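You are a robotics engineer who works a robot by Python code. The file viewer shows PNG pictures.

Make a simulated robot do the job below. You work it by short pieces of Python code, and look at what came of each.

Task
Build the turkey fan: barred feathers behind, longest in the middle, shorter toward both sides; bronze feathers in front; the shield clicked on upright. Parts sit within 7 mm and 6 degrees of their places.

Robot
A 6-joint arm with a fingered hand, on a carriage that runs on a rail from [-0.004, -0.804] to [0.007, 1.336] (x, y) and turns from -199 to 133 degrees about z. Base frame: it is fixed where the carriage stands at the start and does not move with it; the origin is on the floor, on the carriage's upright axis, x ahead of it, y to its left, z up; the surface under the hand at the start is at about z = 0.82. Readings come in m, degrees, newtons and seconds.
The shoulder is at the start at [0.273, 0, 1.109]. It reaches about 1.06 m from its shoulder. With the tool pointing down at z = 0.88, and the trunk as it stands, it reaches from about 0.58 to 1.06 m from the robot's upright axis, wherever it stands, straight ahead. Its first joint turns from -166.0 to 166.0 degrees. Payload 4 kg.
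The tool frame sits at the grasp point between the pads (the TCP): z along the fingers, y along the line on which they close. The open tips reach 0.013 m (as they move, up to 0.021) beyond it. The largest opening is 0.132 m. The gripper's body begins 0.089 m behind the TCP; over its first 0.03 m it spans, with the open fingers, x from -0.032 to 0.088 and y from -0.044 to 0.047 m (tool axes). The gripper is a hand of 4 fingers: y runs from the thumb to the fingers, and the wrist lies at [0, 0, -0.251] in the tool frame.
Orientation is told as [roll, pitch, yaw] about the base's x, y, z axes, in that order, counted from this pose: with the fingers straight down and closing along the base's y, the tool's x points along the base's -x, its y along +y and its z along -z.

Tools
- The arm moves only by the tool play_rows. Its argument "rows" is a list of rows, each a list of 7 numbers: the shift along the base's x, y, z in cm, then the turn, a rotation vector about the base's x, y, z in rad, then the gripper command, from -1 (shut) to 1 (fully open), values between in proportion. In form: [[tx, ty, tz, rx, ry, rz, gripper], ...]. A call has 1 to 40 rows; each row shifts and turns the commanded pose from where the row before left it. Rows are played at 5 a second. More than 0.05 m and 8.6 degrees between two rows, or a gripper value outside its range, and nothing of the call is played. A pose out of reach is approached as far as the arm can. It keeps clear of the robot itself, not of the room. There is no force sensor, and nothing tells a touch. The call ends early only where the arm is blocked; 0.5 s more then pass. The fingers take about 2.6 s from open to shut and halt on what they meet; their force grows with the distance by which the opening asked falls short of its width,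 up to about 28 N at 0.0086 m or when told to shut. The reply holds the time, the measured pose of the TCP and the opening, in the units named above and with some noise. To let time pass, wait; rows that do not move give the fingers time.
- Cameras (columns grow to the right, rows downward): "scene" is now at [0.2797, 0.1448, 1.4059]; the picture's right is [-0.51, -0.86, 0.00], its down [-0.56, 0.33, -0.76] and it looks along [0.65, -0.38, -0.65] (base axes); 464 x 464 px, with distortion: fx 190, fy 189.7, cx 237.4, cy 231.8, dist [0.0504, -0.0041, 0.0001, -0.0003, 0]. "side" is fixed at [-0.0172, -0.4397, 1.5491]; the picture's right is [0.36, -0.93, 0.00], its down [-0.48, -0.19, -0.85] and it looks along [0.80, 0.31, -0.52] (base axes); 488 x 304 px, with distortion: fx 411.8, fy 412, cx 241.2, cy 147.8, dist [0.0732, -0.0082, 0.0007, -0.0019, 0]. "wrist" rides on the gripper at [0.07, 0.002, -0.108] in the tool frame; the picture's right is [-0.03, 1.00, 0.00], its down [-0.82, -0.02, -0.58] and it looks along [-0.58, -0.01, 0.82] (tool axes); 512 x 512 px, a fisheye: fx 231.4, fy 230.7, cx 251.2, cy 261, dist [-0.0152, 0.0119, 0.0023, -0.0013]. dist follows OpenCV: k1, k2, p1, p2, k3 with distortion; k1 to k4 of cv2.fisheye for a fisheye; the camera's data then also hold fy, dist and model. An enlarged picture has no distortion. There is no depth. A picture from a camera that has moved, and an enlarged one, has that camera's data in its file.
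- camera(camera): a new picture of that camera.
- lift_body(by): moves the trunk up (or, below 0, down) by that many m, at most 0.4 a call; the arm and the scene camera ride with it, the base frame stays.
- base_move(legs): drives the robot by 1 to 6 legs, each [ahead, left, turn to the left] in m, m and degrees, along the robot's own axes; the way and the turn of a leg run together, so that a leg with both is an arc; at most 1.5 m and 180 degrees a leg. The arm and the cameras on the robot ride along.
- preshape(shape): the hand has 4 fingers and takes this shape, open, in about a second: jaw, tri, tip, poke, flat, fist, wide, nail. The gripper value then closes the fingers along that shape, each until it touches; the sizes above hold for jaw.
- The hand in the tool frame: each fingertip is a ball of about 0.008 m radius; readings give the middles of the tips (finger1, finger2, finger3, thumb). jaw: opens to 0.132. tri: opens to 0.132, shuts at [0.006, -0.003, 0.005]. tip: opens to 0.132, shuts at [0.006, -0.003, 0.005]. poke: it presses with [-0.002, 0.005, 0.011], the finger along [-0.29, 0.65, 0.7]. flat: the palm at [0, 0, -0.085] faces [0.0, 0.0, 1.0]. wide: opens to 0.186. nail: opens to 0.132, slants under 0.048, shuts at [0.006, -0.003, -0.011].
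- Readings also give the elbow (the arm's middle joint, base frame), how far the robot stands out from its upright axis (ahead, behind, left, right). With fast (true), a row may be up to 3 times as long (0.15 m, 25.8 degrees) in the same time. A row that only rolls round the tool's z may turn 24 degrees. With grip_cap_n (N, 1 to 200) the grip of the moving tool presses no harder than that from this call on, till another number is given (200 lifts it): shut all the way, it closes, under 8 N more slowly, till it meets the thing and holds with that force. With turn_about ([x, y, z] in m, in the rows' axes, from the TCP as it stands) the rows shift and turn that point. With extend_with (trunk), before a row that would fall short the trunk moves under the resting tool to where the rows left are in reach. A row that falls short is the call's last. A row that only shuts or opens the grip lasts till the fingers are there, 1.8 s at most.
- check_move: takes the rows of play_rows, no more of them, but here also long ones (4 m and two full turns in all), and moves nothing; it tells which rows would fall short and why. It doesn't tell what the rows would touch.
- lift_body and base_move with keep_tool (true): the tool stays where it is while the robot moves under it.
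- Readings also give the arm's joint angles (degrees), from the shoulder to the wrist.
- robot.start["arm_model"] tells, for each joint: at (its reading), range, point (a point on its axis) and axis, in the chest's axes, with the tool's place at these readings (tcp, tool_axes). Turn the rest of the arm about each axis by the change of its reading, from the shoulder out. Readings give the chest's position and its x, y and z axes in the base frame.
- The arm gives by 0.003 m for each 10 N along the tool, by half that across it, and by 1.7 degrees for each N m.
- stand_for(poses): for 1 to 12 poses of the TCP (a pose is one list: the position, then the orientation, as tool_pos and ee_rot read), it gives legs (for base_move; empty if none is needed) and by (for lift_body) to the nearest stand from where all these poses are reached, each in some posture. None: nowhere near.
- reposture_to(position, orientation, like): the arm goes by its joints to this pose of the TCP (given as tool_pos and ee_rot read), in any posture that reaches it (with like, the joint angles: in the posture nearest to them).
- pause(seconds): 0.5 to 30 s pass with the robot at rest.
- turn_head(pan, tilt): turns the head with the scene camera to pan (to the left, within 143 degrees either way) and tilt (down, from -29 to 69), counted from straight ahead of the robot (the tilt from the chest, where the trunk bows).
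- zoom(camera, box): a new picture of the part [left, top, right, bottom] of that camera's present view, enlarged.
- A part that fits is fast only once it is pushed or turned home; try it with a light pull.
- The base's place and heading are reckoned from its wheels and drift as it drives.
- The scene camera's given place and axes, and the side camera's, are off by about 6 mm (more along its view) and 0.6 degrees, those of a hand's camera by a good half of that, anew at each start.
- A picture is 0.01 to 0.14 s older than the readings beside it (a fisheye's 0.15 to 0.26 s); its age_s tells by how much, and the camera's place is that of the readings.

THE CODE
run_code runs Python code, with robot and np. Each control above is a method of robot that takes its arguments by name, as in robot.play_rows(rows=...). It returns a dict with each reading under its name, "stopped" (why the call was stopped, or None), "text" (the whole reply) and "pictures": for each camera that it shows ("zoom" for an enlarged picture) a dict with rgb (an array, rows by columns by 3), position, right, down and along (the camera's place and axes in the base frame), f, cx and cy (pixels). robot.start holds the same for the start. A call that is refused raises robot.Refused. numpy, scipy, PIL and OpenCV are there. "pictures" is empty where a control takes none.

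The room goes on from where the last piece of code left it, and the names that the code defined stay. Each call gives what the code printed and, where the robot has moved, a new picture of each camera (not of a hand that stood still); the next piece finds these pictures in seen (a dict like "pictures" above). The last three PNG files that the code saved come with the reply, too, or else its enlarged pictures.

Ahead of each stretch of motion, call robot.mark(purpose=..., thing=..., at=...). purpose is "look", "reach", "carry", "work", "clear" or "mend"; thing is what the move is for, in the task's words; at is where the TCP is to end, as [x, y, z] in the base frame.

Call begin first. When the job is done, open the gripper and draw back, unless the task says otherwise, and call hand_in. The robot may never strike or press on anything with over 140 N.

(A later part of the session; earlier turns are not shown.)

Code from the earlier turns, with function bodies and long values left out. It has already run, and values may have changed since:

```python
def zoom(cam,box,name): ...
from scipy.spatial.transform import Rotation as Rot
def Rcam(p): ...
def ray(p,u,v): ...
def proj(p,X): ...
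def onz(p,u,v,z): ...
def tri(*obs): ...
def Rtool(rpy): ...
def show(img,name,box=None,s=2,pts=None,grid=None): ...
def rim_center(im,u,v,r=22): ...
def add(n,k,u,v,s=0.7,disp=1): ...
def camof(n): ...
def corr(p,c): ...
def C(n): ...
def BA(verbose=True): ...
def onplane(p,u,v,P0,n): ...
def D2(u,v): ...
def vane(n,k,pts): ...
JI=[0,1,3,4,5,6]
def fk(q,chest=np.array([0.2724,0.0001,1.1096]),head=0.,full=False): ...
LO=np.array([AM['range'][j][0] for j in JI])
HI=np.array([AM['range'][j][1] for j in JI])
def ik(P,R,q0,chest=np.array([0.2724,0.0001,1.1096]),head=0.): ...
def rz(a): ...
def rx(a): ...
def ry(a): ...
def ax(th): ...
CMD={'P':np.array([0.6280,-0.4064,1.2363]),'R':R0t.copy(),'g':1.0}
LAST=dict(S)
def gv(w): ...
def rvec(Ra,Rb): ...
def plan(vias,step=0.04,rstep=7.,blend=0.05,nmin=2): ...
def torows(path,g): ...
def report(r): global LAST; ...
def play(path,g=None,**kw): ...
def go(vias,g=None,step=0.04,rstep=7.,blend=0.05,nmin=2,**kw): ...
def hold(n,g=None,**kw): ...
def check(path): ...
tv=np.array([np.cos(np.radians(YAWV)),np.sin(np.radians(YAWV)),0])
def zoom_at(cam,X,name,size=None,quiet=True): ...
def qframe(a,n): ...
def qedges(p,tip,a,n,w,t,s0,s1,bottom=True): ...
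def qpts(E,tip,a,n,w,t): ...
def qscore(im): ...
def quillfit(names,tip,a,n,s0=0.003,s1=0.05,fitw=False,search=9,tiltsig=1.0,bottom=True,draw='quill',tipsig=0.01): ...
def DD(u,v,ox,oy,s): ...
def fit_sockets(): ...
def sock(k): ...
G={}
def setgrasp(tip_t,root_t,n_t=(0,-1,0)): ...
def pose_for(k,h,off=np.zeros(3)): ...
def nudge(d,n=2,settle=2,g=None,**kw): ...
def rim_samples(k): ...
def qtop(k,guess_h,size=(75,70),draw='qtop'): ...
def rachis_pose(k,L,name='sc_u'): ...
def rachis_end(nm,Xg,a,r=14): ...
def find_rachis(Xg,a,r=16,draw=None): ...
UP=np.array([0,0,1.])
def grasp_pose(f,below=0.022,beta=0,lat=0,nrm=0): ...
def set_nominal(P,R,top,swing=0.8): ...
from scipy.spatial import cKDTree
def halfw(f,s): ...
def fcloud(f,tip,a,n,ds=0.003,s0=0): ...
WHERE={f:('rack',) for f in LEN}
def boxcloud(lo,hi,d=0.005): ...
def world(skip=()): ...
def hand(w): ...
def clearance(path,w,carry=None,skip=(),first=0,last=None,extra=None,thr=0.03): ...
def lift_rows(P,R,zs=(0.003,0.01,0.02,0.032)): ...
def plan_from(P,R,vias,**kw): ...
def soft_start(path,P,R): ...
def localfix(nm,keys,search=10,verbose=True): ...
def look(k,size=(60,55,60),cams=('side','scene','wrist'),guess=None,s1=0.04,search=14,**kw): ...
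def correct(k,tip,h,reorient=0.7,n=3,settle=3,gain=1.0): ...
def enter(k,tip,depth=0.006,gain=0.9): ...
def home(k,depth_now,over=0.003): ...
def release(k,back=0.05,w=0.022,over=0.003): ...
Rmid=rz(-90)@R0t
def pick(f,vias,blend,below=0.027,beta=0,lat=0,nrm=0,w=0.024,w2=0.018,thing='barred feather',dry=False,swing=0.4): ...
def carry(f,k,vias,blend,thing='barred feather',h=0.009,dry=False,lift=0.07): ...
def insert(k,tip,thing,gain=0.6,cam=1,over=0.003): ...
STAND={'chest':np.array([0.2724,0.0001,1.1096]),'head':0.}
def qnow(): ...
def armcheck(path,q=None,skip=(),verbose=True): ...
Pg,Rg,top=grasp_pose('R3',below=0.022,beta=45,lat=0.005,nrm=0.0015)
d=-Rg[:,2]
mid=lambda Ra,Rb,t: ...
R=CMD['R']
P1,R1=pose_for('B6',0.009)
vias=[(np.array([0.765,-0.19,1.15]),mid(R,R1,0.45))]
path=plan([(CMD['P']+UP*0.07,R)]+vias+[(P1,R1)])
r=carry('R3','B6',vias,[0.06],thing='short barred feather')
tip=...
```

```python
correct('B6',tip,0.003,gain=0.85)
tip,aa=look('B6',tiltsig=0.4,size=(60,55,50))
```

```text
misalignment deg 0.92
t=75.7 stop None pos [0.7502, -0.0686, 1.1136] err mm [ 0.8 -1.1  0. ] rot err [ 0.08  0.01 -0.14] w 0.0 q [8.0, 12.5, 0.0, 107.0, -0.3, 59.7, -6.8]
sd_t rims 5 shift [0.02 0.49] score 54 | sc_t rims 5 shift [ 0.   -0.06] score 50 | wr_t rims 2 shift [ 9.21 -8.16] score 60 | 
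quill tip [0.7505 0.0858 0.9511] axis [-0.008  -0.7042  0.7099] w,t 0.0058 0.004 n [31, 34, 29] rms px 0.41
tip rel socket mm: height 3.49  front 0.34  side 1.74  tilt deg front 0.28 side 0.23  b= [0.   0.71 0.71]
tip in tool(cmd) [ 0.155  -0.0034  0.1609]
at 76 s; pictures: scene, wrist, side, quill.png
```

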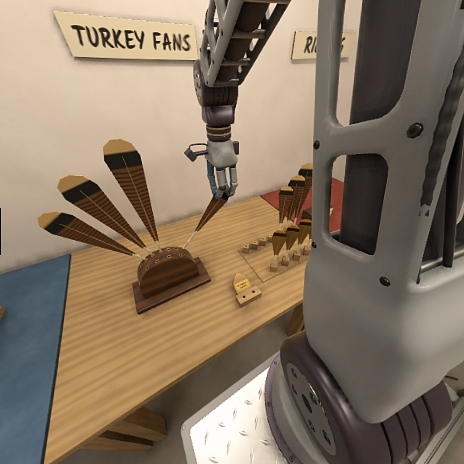

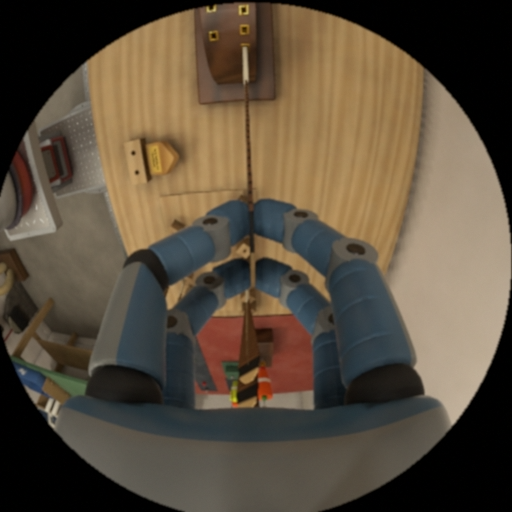

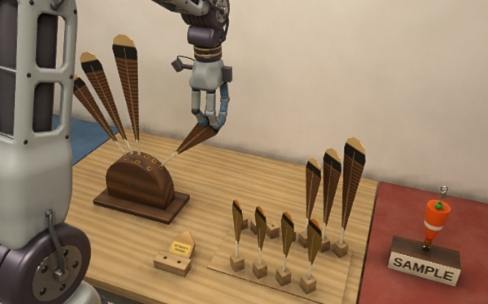

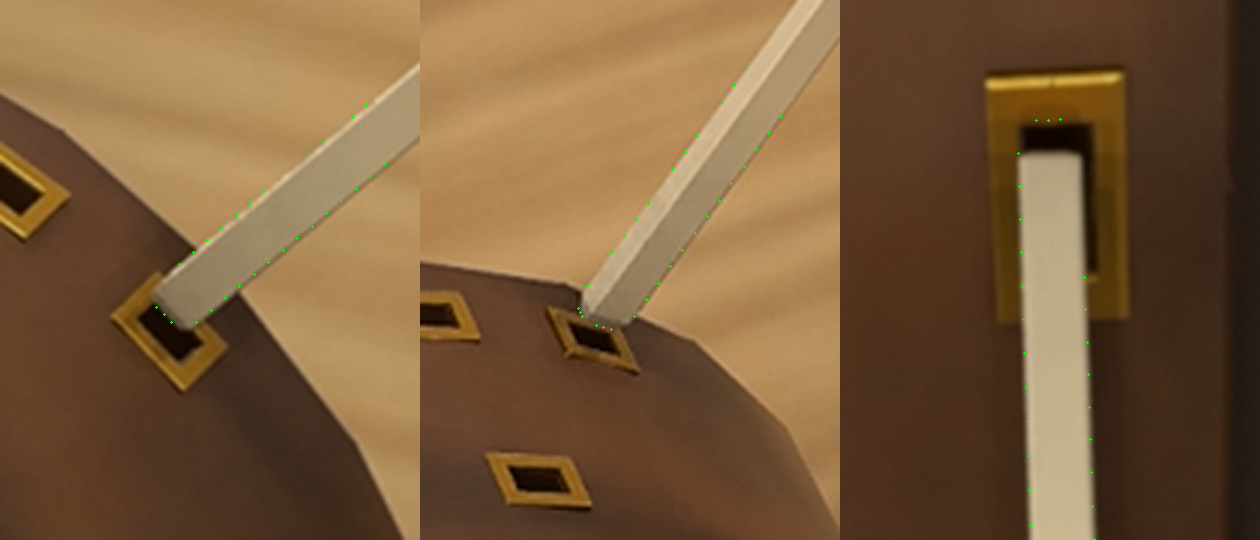

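```python
def lat_err(k,tip):
    c,a,n=sock(k);a,n,b=qframe(a,n);d=(tip-c)*1000;return d@n,d@b
def servo(k,tip,tol=(0.85,1.05),maxit=3,h=0.003,**kw):
    for it in range(maxit):
        e=lat_err(k,tip)
        if abs(e[0])<tol[0] and abs(e[1])<tol[1]: return tip,True
        correct(k,tip,h,reorient=5,n=1,gain=0.75);tip,aa=look(k,tiltsig=0.4,**kw)
    e=lat_err(k,tip);return tip,abs(e[0])<tol[0] and abs(e[1])<tol[1]
tip,ok=servo('B6',tip,size=(60,55,50))
if ok: ok=insert('B6',tip,'short barred feather');print(ok)
```

```text
misalignment deg 0.36
t=76.6 stop None pos [0.7486, -0.0685, 1.1116] err mm [-1.  -0.4 -0.7] rot err [ 0.08  0.01 -0.14] w 0.0 q [8.1, 12.5, 0.0, 107.1, -0.3, 59.5, -6.9]
sd_t rims 5 shift [0.02 0.49] score 54 | sc_t rims 5 shift [ 0.02 -0.07] score 50 | wr_t rims 2 shift [ 1.34 -6.07] score 59 | 
quill tip [0.7501 0.0849 0.9501] axis [-0.0083 -0.7041  0.71  ] w,t 0.0058 0.004 n [31, 34, 28] rms px 0.35
tip rel socket mm: height 3.46  front 0.74  side 0.39  tilt deg front 0.30 side 0.24  b= [0.   0.71 0.71]
tip in tool(cmd) [ 0.1546 -0.0041  0.1606]
t=78.7 stop None pos [0.7503, -0.062, 1.1053] err mm [ 0.2 -0.4 -0.1] rot err [ 0.08  0.01 -0.14] w 0.0 q [7.3, 12.9, 0.0, 107.7, -0.4, 58.5, -6.1]
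[[0.0181, 0.0052, 0.0045], [-0.0178, 0.0049, 0.0042], [-0.017, -0.0058, 0.004], [0.0186, -0.0057, 0.0033]]
quill top over mouth (scene, side) mm [72.9 73. ] -> depth [5.1 5. ]
t=80.8 stop None pos [0.7501, -0.0418, 1.0854] err mm [-0.1 -2.7  2.4] rot err [-0.02 -0.09 -0.14] w 0.0 q [4.7, 13.8, 0.0, 109.9, -0.5, 55.3, -3.4]
[[0.0181, 0.0052, 0.0045], [-0.0178, 0.0049, 0.0042], [-0.017, -0.0058, 0.004], [0.0186, -0.0057, 0.0033]]
quill top over mouth (scene, side) mm [44.1 43.7] -> depth [33.9 34.3]
True
at 81 s; pictures: scene, wrist, side, quill.png, qtop.png
```

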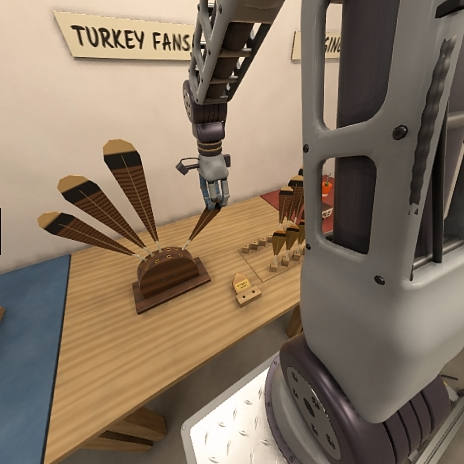

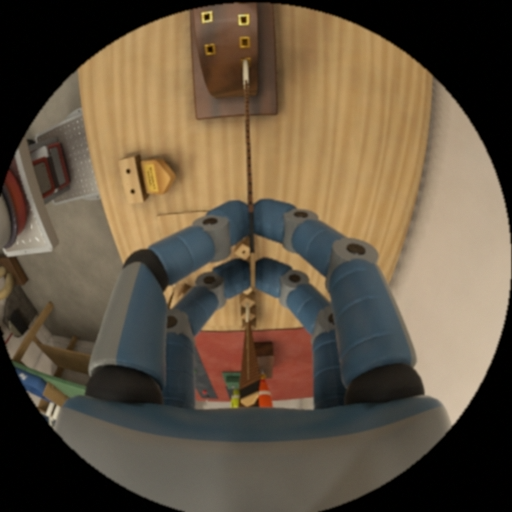

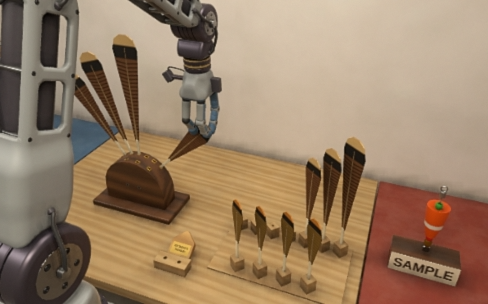

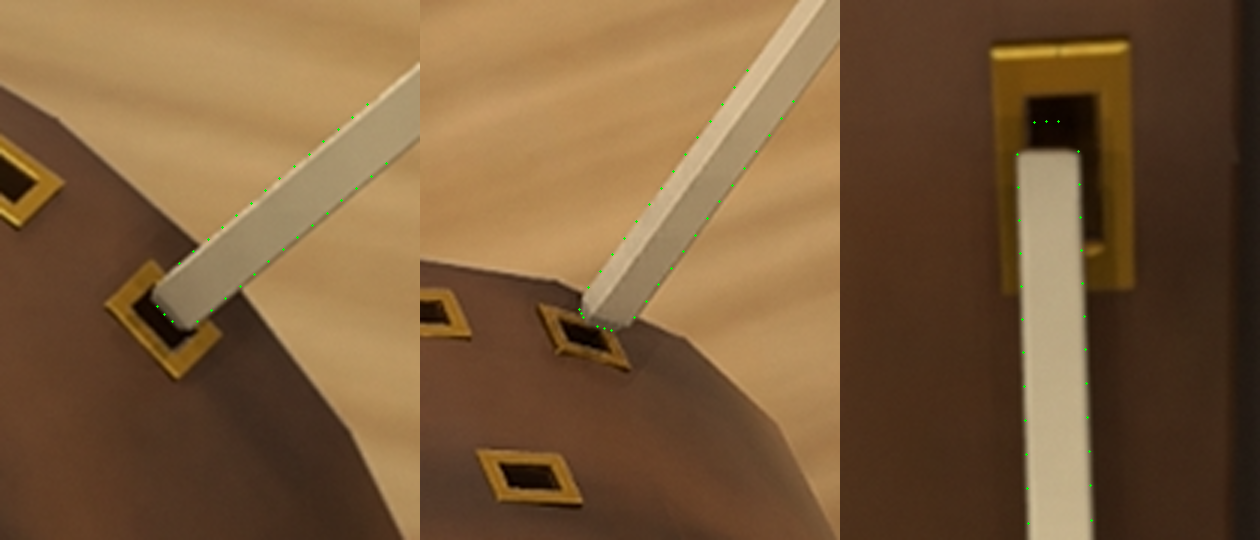

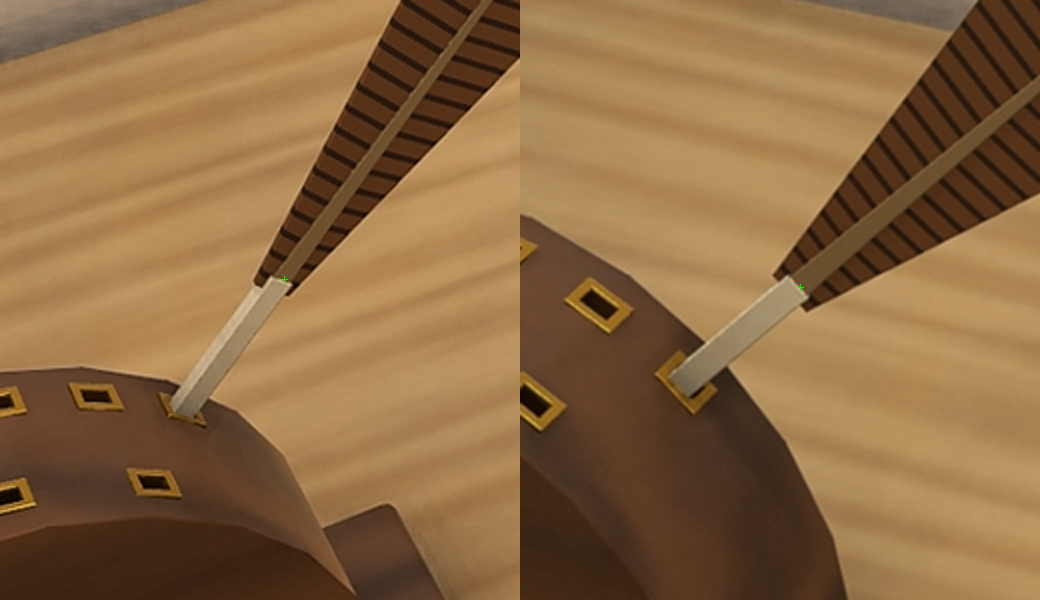

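```python
zoom('wrist',[112,145,184,212],'wr2_shield');zoom('wrist',[190,5,285,125],'wr2_base')
a=sock('B6')[1];robot.mark(purpose='clear',thing='short barred feather',at=(CMD['P']+UP*0.05).tolist())
P,R=CMD['P'].copy(),CMD['R'].copy()
play([(P+a*0.003,R)]*2+[(P+a*0.003+UP*z,R) for z in(0.003,0.012,0.026)],gv(0.024));WHERE['R3']=('B6',)
pick('R6',[(np.array([0.75,-0.06,1.19]),rz(-4)@Rmid)],[0.06],below=0.021,lat=-0.001,thing='second-longest barred feather');
```

```text
wr2_shield (512, 512, 3) {'position': array([0.7518, 0.03  , 1.1919]), 'right': array([ 0.9989, -0.0438,  0.0164]), 'down': array([-0.0451, -0.8102,  0.5843]), 'along': array([-0.0123, -0.5844, -0.8113]), 'f': 1098.4, 'cx': 845.9, 'cy': 731.6, 'age_s': 0.239}
wr2_base (512, 512, 3) {'position': array([0.7518, 0.03  , 1.1919]), 'right': array([ 0.9989, -0.0438,  0.0164]), 'down': array([-0.0451, -0.8102,  0.5843]), 'along': array([-0.0123, -0.5844, -0.8113]), 'f': 212.1, 'cx': 454.8, 'cy': 454.8, 'age_s': 0.239}
t=82.3 stop None pos [0.749, -0.0404, 1.1118] err mm [-1.2  0.8  0.7] rot err [ 0.08  0.01 -0.14] w 0.0237 q [4.8, 12.1, 0.0, 107.8, -0.4, 59.3, -3.5]
rows 13 clearances mm {'hand-R3': (np.float64(14.8), 0), 'hand-R6': (np.float64(17.9), 12)}
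rows 17 clearances mm {'hand-R5': (np.float64(7.3), 16)}
t=86.0 stop None pos [0.7285, -0.4001, 1.124] err mm [-1.3 -1.3 -1.1] rot err [ 0.15 -0.13 -0.  ] w 0.0186 q [41.2, 28.5, 0.0, 81.0, 0.2, 70.3, -1.0]
t=87.3 stop None pos [0.7285, -0.4001, 1.1244] err mm [-1.3 -1.3 -0.7] rot err [ 0.15 -0.13 -0.  ] w 0.0003 q [41.2, 28.5, 0.0, 81.0, 0.2, 70.4, -1.0]
[[0.018, 0.0076, 0.0063], [-0.0177, 0.0083, 0.0048], [-0.0182, -0.0062, 0.0052], [0.0189, -0.0062, 0.0055]] 0.0003
at 87 s; pictures: scene, wrist, side, wr2_shield.png, wr2_base.png, grasp.png
```

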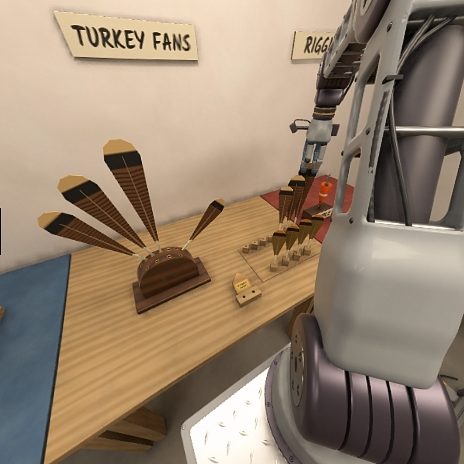

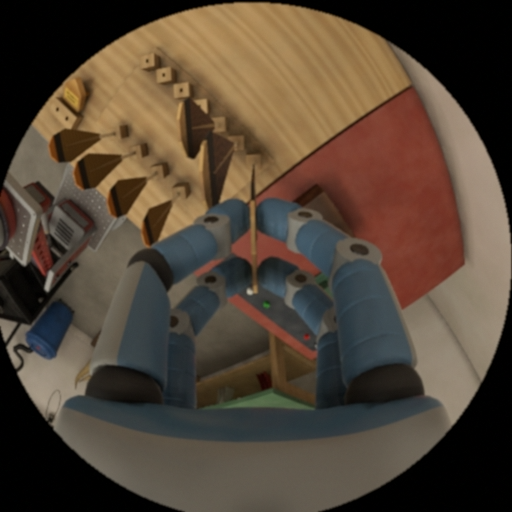

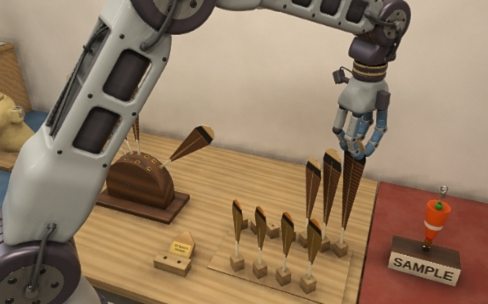

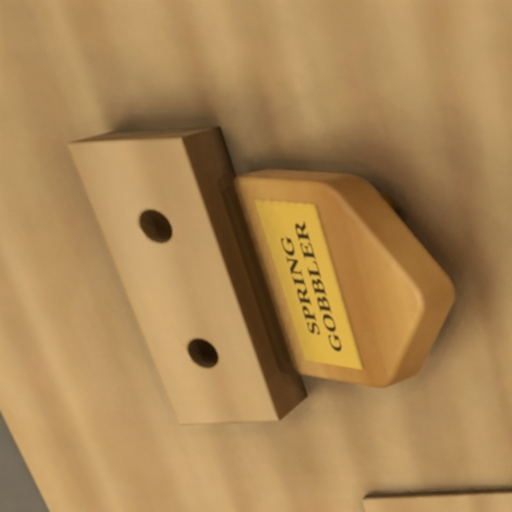

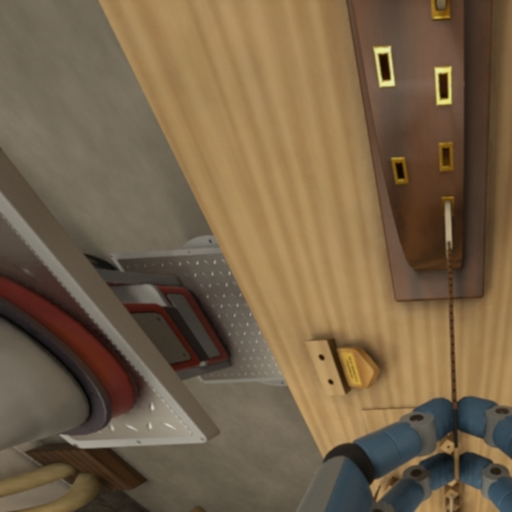

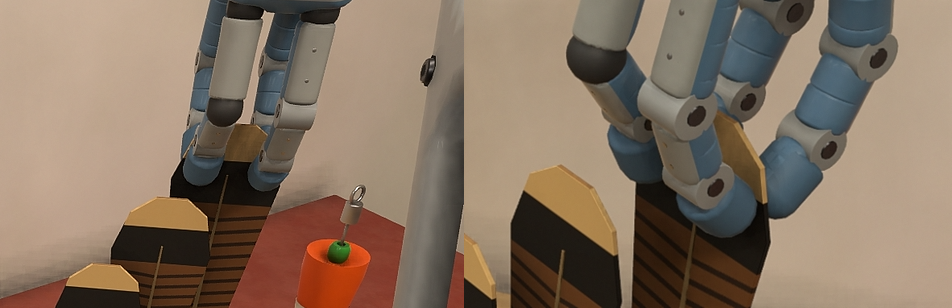

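```python
R=CMD['R'];P=CMD['P']
vias=[(P+tv*0.11+UP*0.11,R),(np.array([0.81,-0.12,1.28]),rx(6)@rz(28)@R),pose_for('B4',0.03,off=np.array([0.05,-0.005,0.0]))]
r=carry('R6','B4',vias,[0.04,0.07,0.04],thing='second-longest barred feather')
if r: tip,aa=look('B4',tiltsig=0.7,search=22)
```

```text
rows 23 clearances mm {'hand-R5': (np.float64(13.8), 0), 'part-base': (np.float64(9.4), 19), 'part-R2': (np.float64(19.6), 19)}
t=92.1 stop None pos [0.7519, 0.0488, 1.2642] err mm [1.5 0.9 1.4] rot err [-0.2   0.19 -0.1 ] w 0.0003 q [2.0, 8.2, 0.0, 90.4, 15.0, 81.8, -3.8]
[[0.0176, 0.0056, 0.0049], [-0.0174, 0.0063, 0.004], [-0.0179, -0.0037, 0.0042], [0.0179, -0.0055, 0.0039]]
sd_t rims 8 shift [0.1  0.43] score 44 | sc_t rims 8 shift [0.17 0.17] score 44 | wr_t rims 8 shift [ 2.88 -1.94] score 53 | 
quill tip [0.7541 0.1217 0.9825] axis [-0.0048 -0.2572  0.9664] w,t 0.0059 0.004 n [17, 31, 31] rms px 0.31
tip rel socket mm: height 13.05  front -2.97  side -2.19  tilt deg front 0.21 side 0.10  b= [0.   0.97 0.26]
tip in tool(cmd) [-0.0012  0.0013  0.2899]
at 92 s; pictures: scene, wrist, side, quill.png
```

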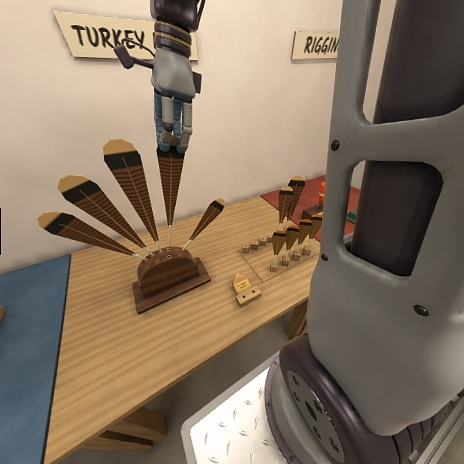

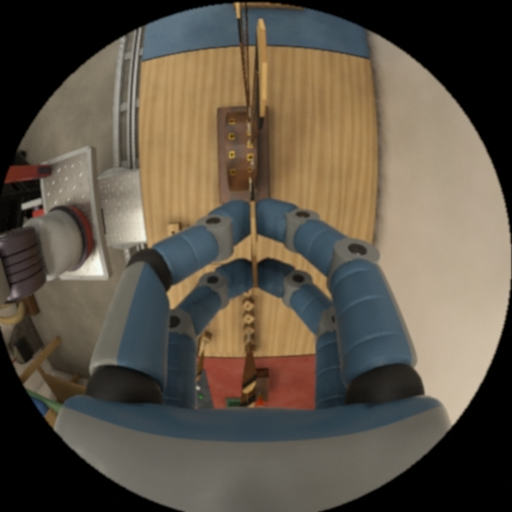

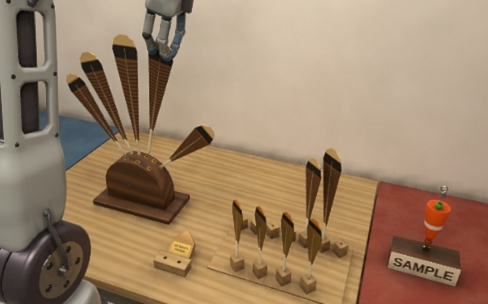

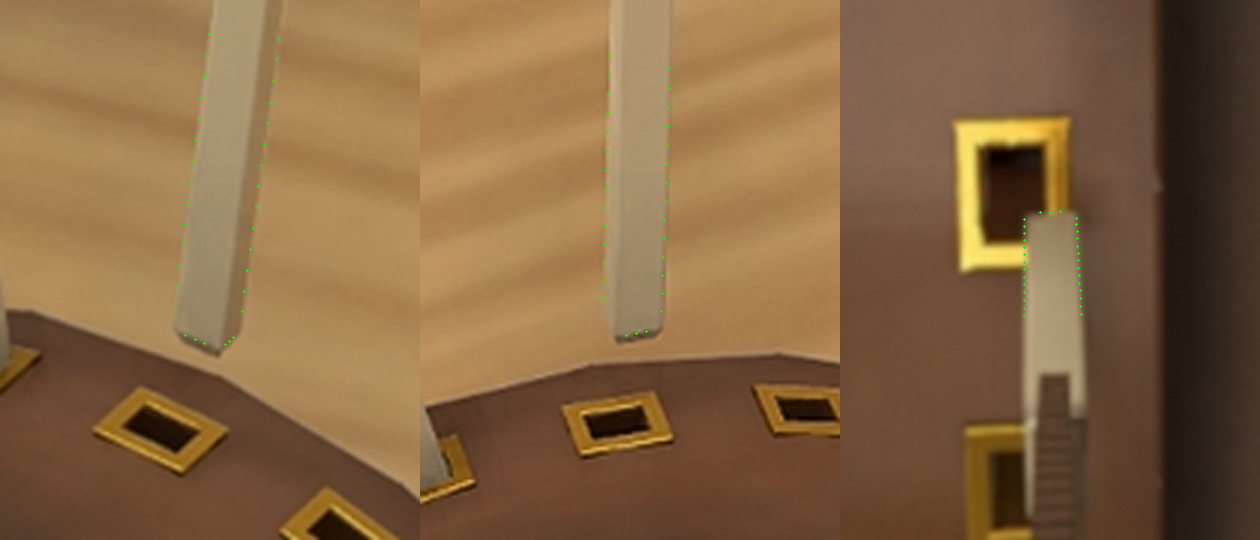

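```python
def seat(k,tip,thing,cam=1,**kw):
    correct(k,tip,0.004,gain=0.85,reorient=0.9);tip,aa=look(k,tiltsig=0.4,**kw)
    tip,ok=servo(k,tip,**kw)
    if ok: ok=insert(k,tip,thing,cam=cam)
    print('seated',ok);return tip,ok
tip,ok=seat('B4',tip,'second-longest barred feather')
```

```text
misalignment deg 0.73
t=93.4 stop None pos [0.7478, 0.0526, 1.2541] err mm [-0.1  0.6 -0.5] rot err [-0.2   0.19 -0.1 ] w 0.0003 q [1.5, 7.8, 0.0, 92.4, 15.1, 80.2, -3.8]
sd_t rims 7 shift [0.09 0.44] score 42 | sc_t rims 7 shift [0.15 0.17] score 42 | wr_t rims 7 shift [ 5.34 -4.91] score 46 | 
quill tip [0.7508 0.1253 0.9713] axis [-0.0093 -0.2499  0.9682] w,t 0.0059 0.004 n [19, 31, 31] rms px 0.60
tip rel socket mm: height 1.26  front 0.32  side -1.62  tilt deg front 0.47 side 0.53  b= [0.   0.97 0.26]
tip in tool(cmd) [-0.0025  0.0006  0.2926]
misalignment deg 0.81
t=94.3 stop None pos [0.7496, 0.0533, 1.2552] err mm [ 1.5  0.6 -1.3] rot err [-0.2   0.19 -0.1 ] w 0.0003 q [1.4, 7.9, 0.0, 92.0, 15.1, 80.4, -3.5]
sd_t rims 7 shift [0.08 0.44] score 42 | sc_t rims 7 shift [0.16 0.18] score 42 | wr_t rims 7 shift [ 2.67 -4.23] score 46 | 
quill tip [0.7515 0.1265 0.9733] axis [-0.0107 -0.2486  0.9686] w,t 0.0059 0.004 n [21, 31, 31] rms px 0.66
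tip rel socket mm: height 2.88  front -0.37  side 0.04  tilt deg front 0.55 side 0.60  b= [0.   0.97 0.26]
tip in tool(cmd) [-0.002   0.001   0.2927]
t=96.2 stop None pos [0.7482, 0.0529, 1.2526] err mm [ 0.3 -2.1  4.6] rot err [-0.   -0.1  -0.08] w 0.0003 q [1.4, 7.6, 0.0, 92.9, 15.1, 79.6, -3.7]
[[0.0176, 0.0056, 0.0049], [-0.0176, 0.0062, 0.0042], [-0.0179, -0.0037, 0.0042], [0.0189, -0.0049, 0.0041]]
quill top over mouth (scene, side) mm [78.1 77.8] -> depth [-0.1  0.2]
NOT ENTERED?
seated False
at 96 s; pictures: scene, wrist, side, quill.png, qtop.png
```

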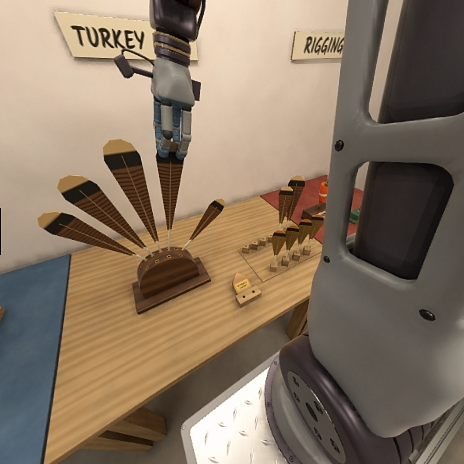

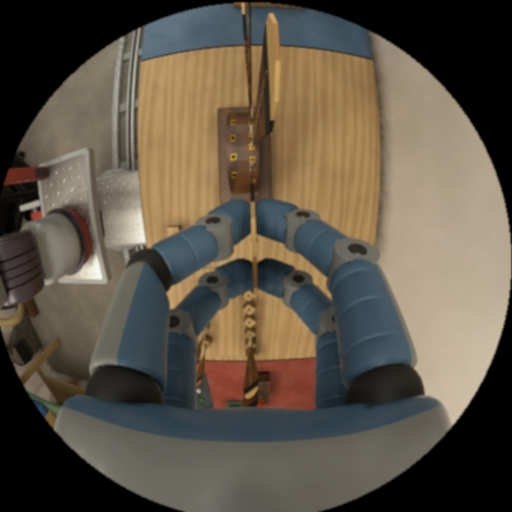

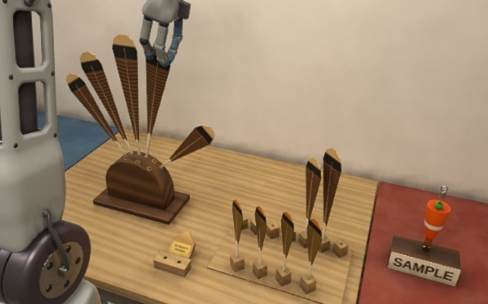

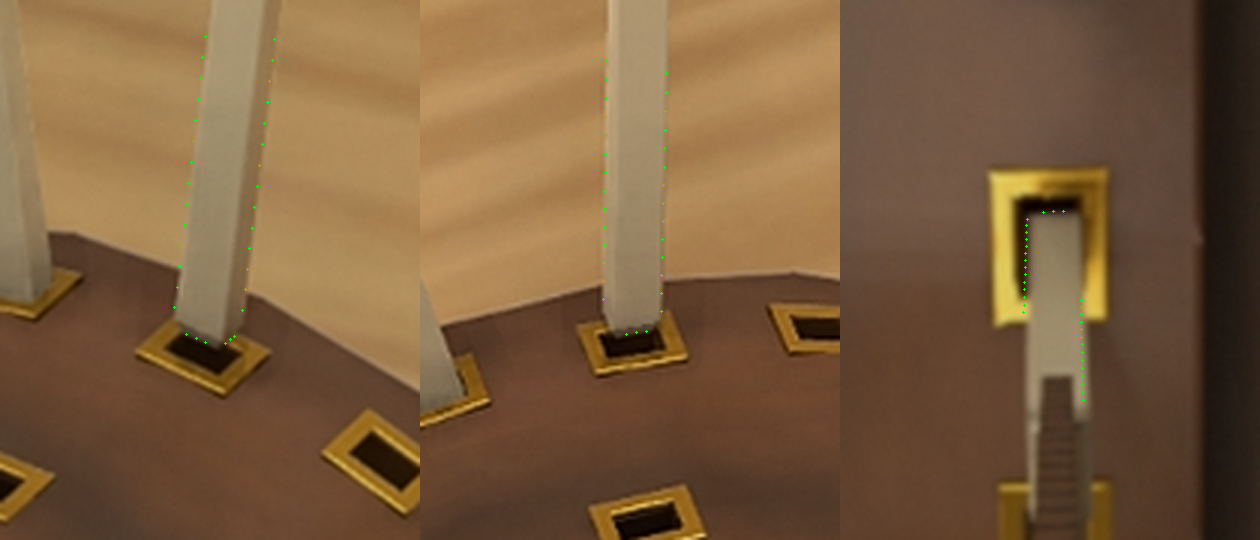

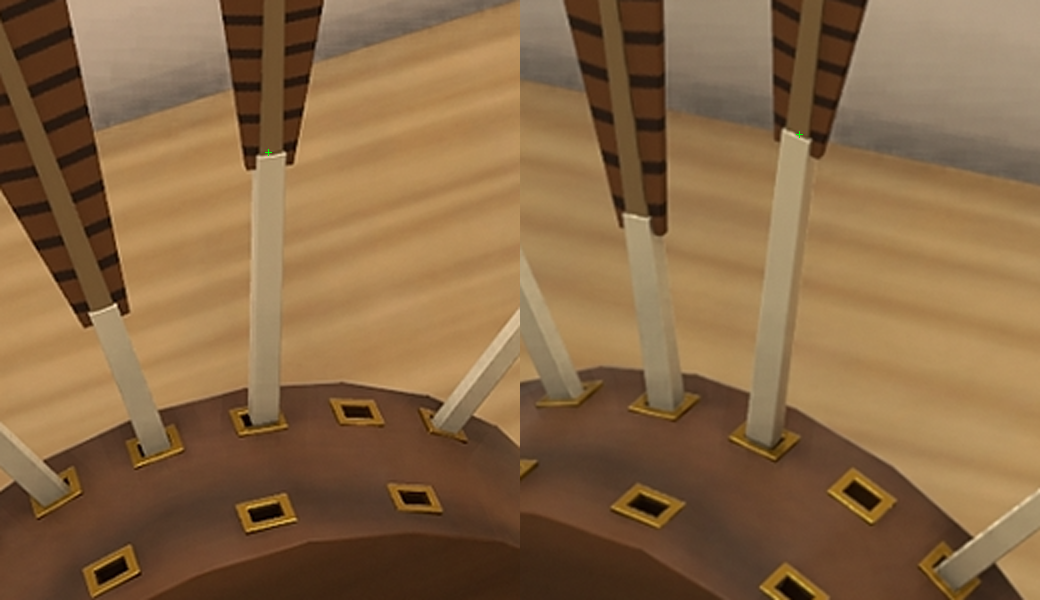

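```python
c,a,n=sock('B4')
tip,aa=look('B4',guess=c+a*0.001,tiltsig=0.5,search=10)
```

```text
sd_t rims 7 shift [0.08 0.44] score 42 | sc_t rims 7 shift [0.38 0.24] score 42 | wr_t rims 7 shift [ 4.69 -1.98] score 51 | 
quill tip [0.7494 0.1262 0.9717] axis [-0.0055 -0.249   0.9685] w,t 0.0059 0.004 n [22, 31, 31] rms px 0.56
tip rel socket mm: height 1.43  front 1.76  side -0.69  tilt deg front 0.25 side 0.58  b= [0.   0.97 0.26]
tip in tool(cmd) [-0.0027 -0.0008  0.2853]
at 96 s; pictures: quill.png
```

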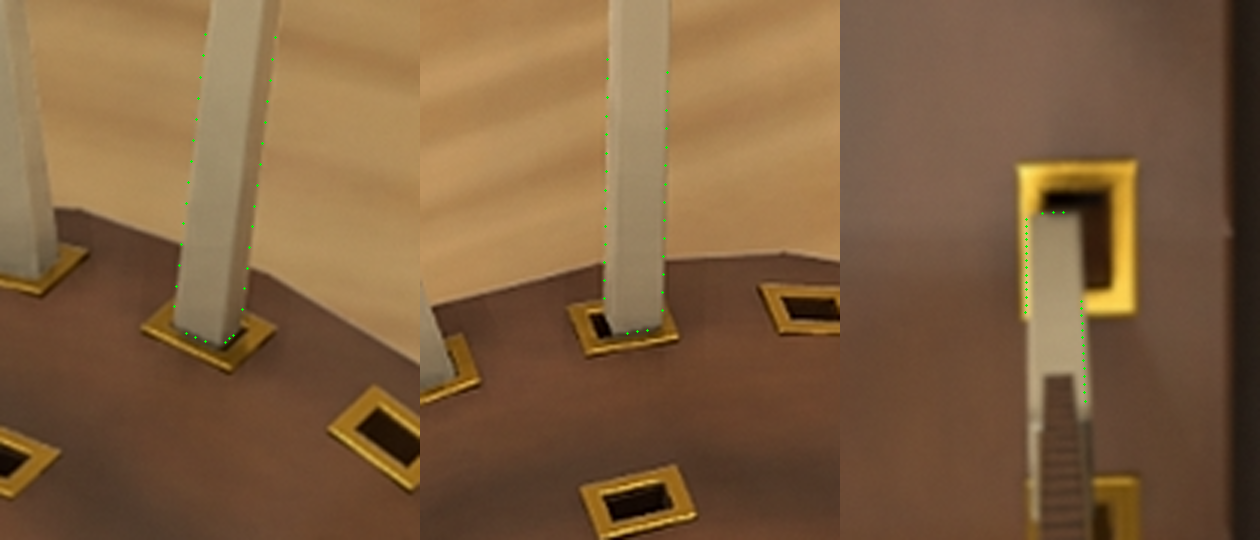

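```python
robot.mark(purpose='mend',thing='second-longest barred feather',at=(CMD['P']+a*0.008).tolist())
P,R=CMD['P'].copy(),CMD['R'].copy();b=np.cross(n,a);lat=-n*0.0012+b*0.0005
play([(P+a*0.004,R),(P+a*0.008+lat*.5,R),(P+a*0.0095+lat,R),(P+a*0.0095+lat,R),(P+a*0.0082+lat,R)]+[(P+a*0.0082+lat,R)]*3)
tip,aa=look('B4',guess=c+a*0.002,tiltsig=0.5,search=10)
```

```text
t=97.9 stop None pos [0.7491, 0.0522, 1.2565] err mm [-0.  -1.2  0.5] rot err [-0.2   0.1  -0.22] w 0.0003 q [1.4, 7.9, 0.0, 91.9, 15.1, 80.5, -3.6]
sd_t rims 7 shift [0.07 0.44] score 42 | sc_t rims 7 shift [0.16 0.18] score 42 | wr_t rims 7 shift [ 3.6  -6.39] score 50 | 
quill tip [0.7511 0.1258 0.9743] axis [-0.0071 -0.247   0.969 ] w,t 0.0058 0.0041 n [21, 31, 31] rms px 0.57
tip rel socket mm: height 3.99  front 0.05  side -0.37  tilt deg front 0.35 side 0.70  b= [0.   0.97 0.26]
tip in tool(cmd) [-0.0029 -0.0004  0.2909]
at 98 s; pictures: scene, wrist, side, quill.png
```

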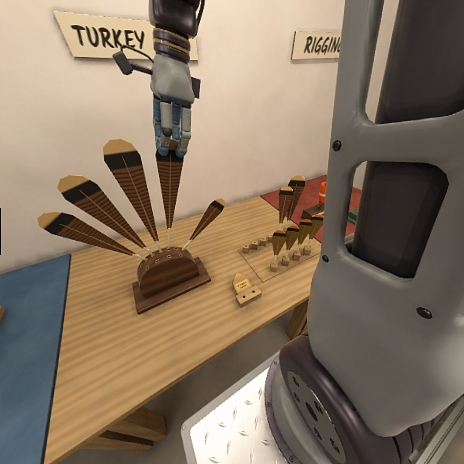

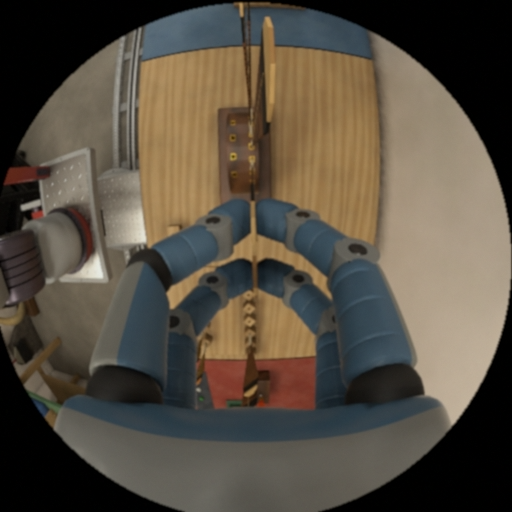

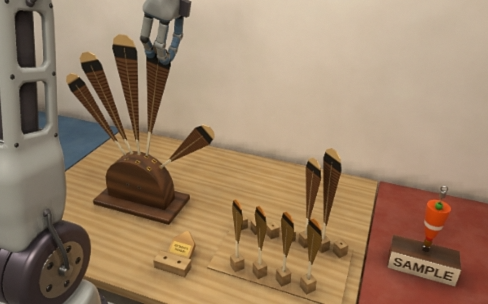

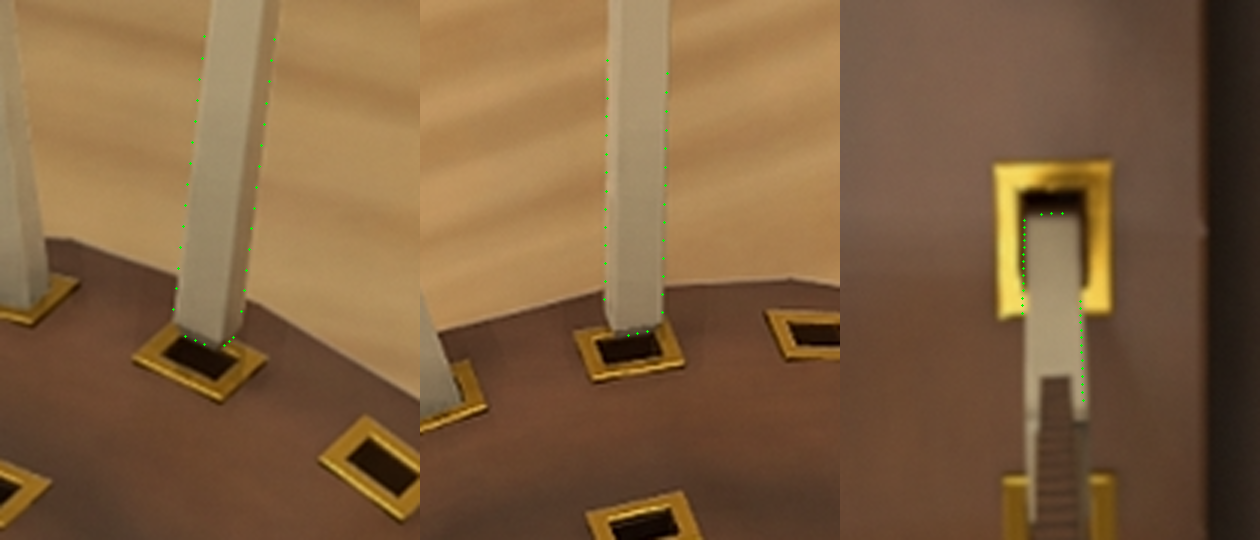

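```python
robot.mark(purpose='work',thing='second-longest barred feather',at=(CMD['P']-a*0.04).tolist())
nudge(-a*0.002-n*0.0003+b*0.0003,n=2,settle=2)
tip,aa=look('B4',guess=c+a*0.002,tiltsig=0.5,search=10)
def correct(k,tip,h,reorient=0.7,n=3,settle=3,gain=1.0):
    P,R=CMD['P'].copy(),CMD['R'].copy();c,a,nn=sock(k);h=min(h,(tip-c)@a-0.0002)
    t=R.T@(tip-P);setgrasp(t,G['root'],G['F'][:,1]);P1,R1=pose_for(k,h)
    ang=np.degrees(np.linalg.norm(rvec(R,R1)));print('misalignment deg %.2f'%ang)
    if ang<reorient: R1=R
    d=c+a*h-tip;d=a*(d@a)+gain*(d-a*(d@a));path=[]
    for i in range(n):
        s=(i+1)/n;Ri=Rot.from_rotvec(rvec(R,R1)*s).as_matrix()@R;lat=min(1,s*1.5)
        path.append((tip+a*(d@a)*s+(d-a*(d@a))*lat-Ri@t,Ri))
    return play(path+[path[-1]]*settle)
tip,ok=servo('B4',tip,h=0.0022)
if ok: ok=insert('B4',tip,'second-longest barred feather');print(ok)
```

```text
t=98.8 stop None pos [0.7506, 0.0539, 1.2536] err mm [ 1.2 -0.3 -0.6] rot err [-0.2   0.1  -0.22] w 0.0003 q [1.3, 8.0, 0.0, 92.1, 15.1, 80.2, -3.5]
sd_t rims 7 shift [0.06 0.44] score 42 | sc_t rims 7 shift [0.16 0.18] score 42 | wr_t rims 7 shift [ 5.93 -4.36] score 51 | 
quill tip [0.7516 0.1272 0.972 ] axis [-0.0098 -0.2475  0.9688] w,t 0.0059 0.004 n [22, 31, 31] rms px 0.67
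tip rel socket mm: height 1.45  front -0.43  side 0.37  tilt deg front 0.50 side 0.67  b= [0.   0.97 0.26]
tip in tool(cmd) [-0.0025 -0.0002  0.2915]
t=100.7 stop None pos [0.7511, 0.0549, 1.2453] err mm [ 1.9 -1.  -1.6] rot err [-0.1   0.1  -0.22] w 0.0003 q [1.2, 8.0, 0.0, 93.3, 15.2, 79.0, -3.7]
[[0.0176, 0.0056, 0.0049], [-0.0176, 0.0062, 0.0042], [-0.0179, -0.0037, 0.0042], [0.0189, -0.0049, 0.0041]]
quill top over mouth (scene, side) mm [72.3 72.5] -> depth [5.7 5.5]
t=102.8 stop None pos [0.7493, 0.063, 1.2189] err mm [ 0.1 -1.   2.2] rot err [-0.1   0.1  -0.02] w 0.0003 q [0.1, 8.3, 0.0, 97.0, 15.4, 74.8, -3.8]
[[0.0176, 0.0056, 0.0049], [-0.0176, 0.0062, 0.0042], [-0.0179, -0.0037, 0.0042], [0.0189, -0.0049, 0.0041]]
quill top over mouth (scene, side) mm [44.5 44.4] -> depth [33.5 33.6]
True
at 103 s; pictures: scene, wrist, side, quill.png, qtop.png
```

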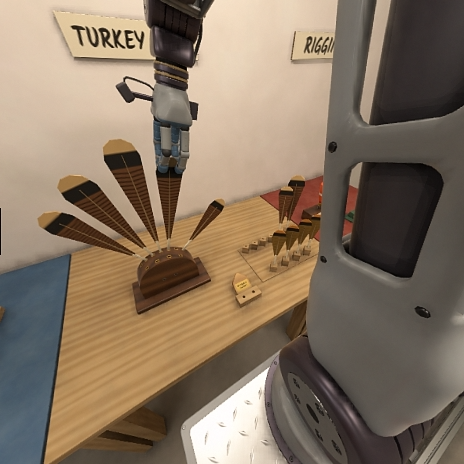

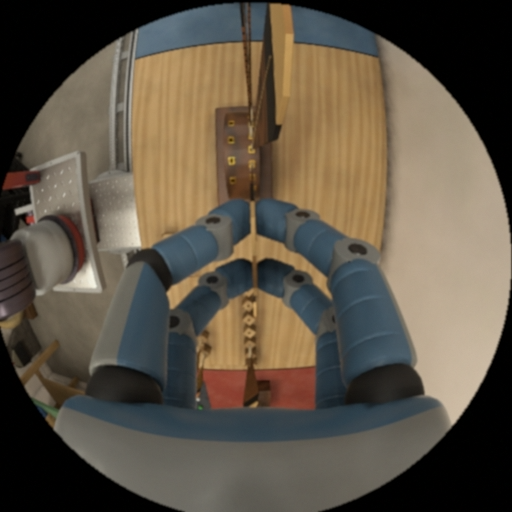

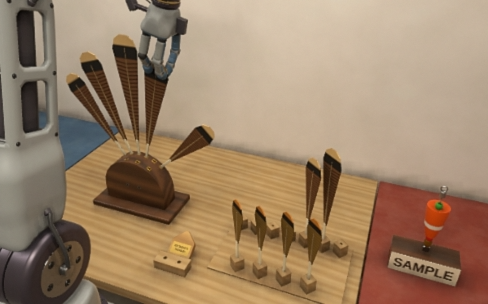

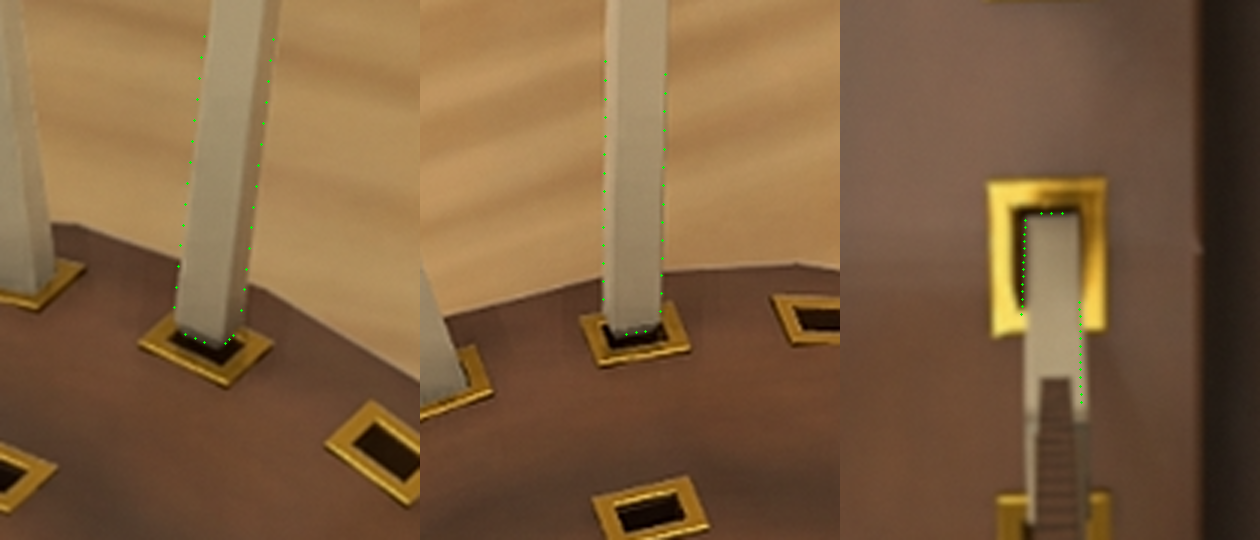

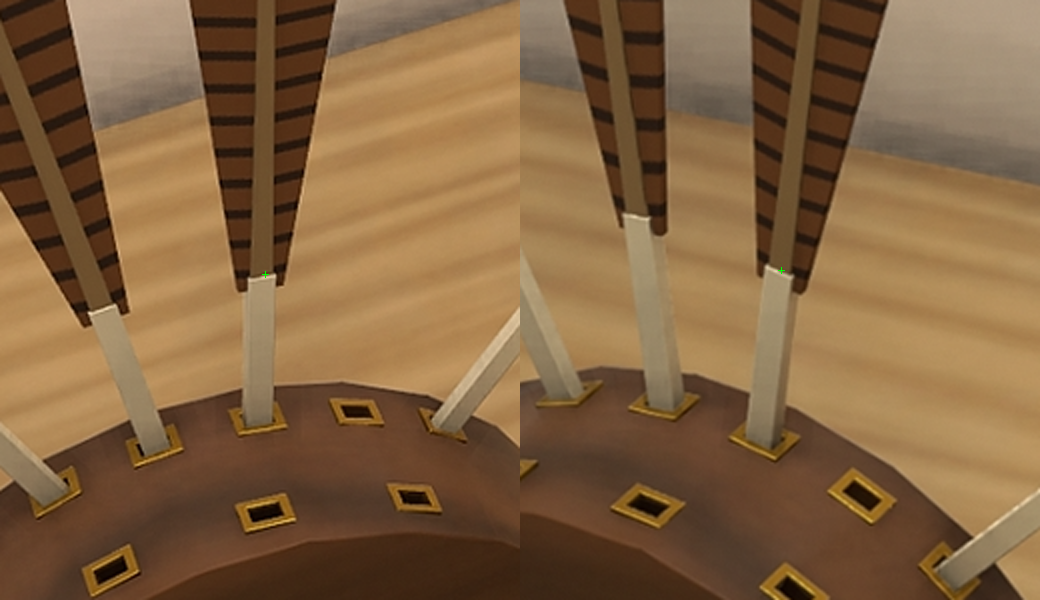

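```python
robot.mark(purpose='clear',thing='second-longest barred feather',at=(CMD['P']+a*0.04).tolist())
def release(k,zs=(0.003,0.012,0.026),w=0.024,over=0.003):
    P,R=CMD['P'].copy(),CMD['R'].copy();d=-R[:,2];a=sock(k)[1]
    return play([(P+a*over,R)]*2+[(P+a*over+d*z,R) for z in zs],gv(w))
release('B4');WHERE['R6']=('B4',)
R=CMD['R']
r=pick('R5',[(CMD['P']+a*0.04,R)],[0.03],below=0.021,lat=-0.001,thing='mid-length barred feather')
```

```text
t=104.3 stop None pos [0.7491, 0.0567, 1.2442] err mm [ 0.1  0.2 -0.5] rot err [-0.2   0.1  -0.12] w 0.0254 q [0.9, 8.1, 0.0, 93.6, 15.2, 78.6, -3.6]
rows 14 clearances mm {'hand-R6': (np.float64(11.6), 0), 'hand-R5': (np.float64(18.2), 13)}
rows 18 clearances mm {'hand-R4': (np.float64(5.2), 17)}
t=108.3 stop None pos [0.7311, -0.3574, 1.0905] err mm [ 0.4 -0.6  0.4] rot err [0.05 0.22 0.1 ] w 0.0176 q [38.0, 26.7, 0.0, 89.5, 0.1, 64.0, 2.2]
t=109.6 stop None pos [0.7313, -0.3574, 1.0907] err mm [ 0.6 -0.6  0.6] rot err [0.06 0.08 0.1 ] w 0.0001 q [38.0, 26.6, 0.0, 89.5, 0.1, 64.0, 2.2]
[[0.0178, 0.0059, 0.005], [-0.0186, 0.0056, 0.0039], [-0.0183, -0.0061, 0.0046], [0.018, -0.0058, 0.0046]] 0.0001
at 110 s; pictures: scene, wrist, side, grasp.png
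```

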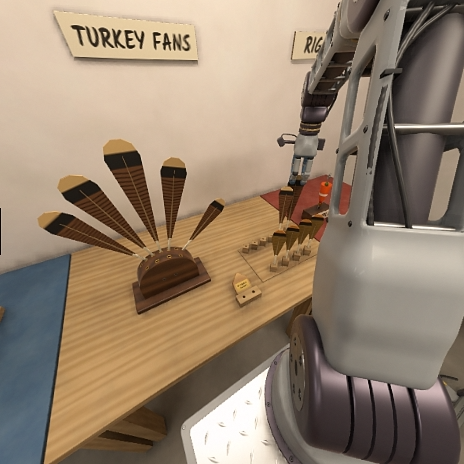

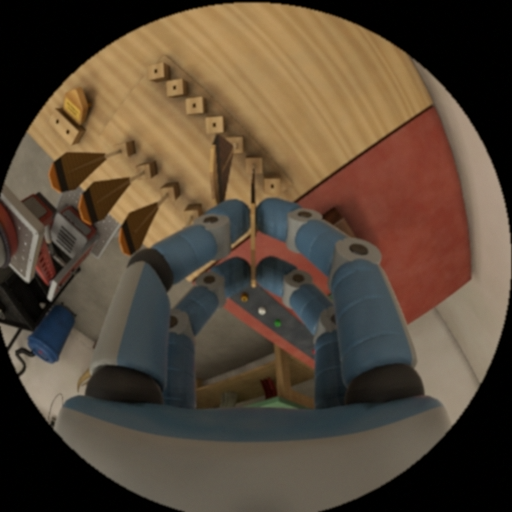

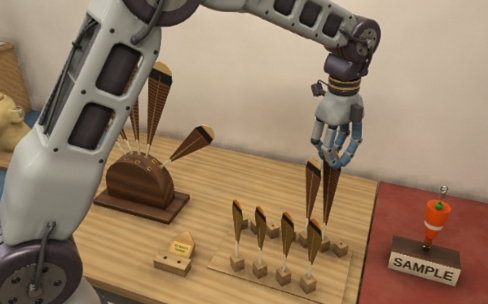

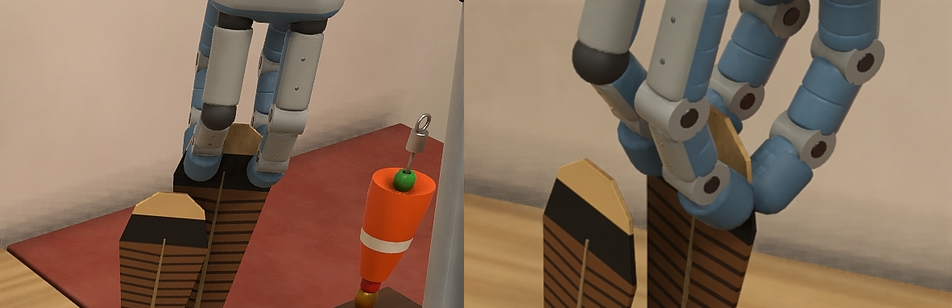

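```python
R=CMD['R'];P=CMD['P']
vias=[(P+tv*0.10+UP*0.10,R),(np.array([0.805,-0.15,1.21]),rx(14)@rz(28)@R),pose_for('B5',0.03,off=np.array([0.055,0,0.0]))]
r=carry('R5','B5',vias,[0.04,0.06,0.04],thing='mid-length barred feather',h=0.008)
if r: tip,aa=look('B5',tiltsig=0.7,search=22)
```

```text
rows 20 clearances mm {'hand-R4': (np.float64(9.9), 0), 'part-base': (np.float64(8.4), 16), 'part-R6': (np.float64(19.3), 16), 'part-R3': (np.float64(19.3), 16)}
t=113.7 stop None pos [0.7497, -0.0307, 1.192] err mm [-0.3 -2.  -0.3] rot err [-0.2   0.09 -0.1 ] w 0.0001 q [18.0, 13.2, 0.0, 98.8, 29.0, 79.0, -26.0]
[[0.0178, 0.0059, 0.005], [-0.0186, 0.0056, 0.0039], [-0.0179, -0.0055, 0.0045], [0.0185, -0.0049, 0.0046]]
sd_t rims 7 shift [-0.07  0.12] score 41 | sc_t rims 8 shift [-0.03 -0.01] score 40 | wr_t rims 5 shift [5.15 4.47] score 46 | 
quill tip [0.7523 0.0991 0.9688] axis [-0.0087 -0.4862  0.8738] w,t 0.0054 0.0042 n [31, 33, 31] rms px 0.93
tip rel socket mm: height 9.50  front -1.32  side -2.07  tilt deg front 0.37 side 0.90  b= [0.   0.87 0.5 ]
tip in tool(cmd) [-0.0011 -0.0001  0.2574]
at 114 s; pictures: scene, wrist, side, quill.png
```

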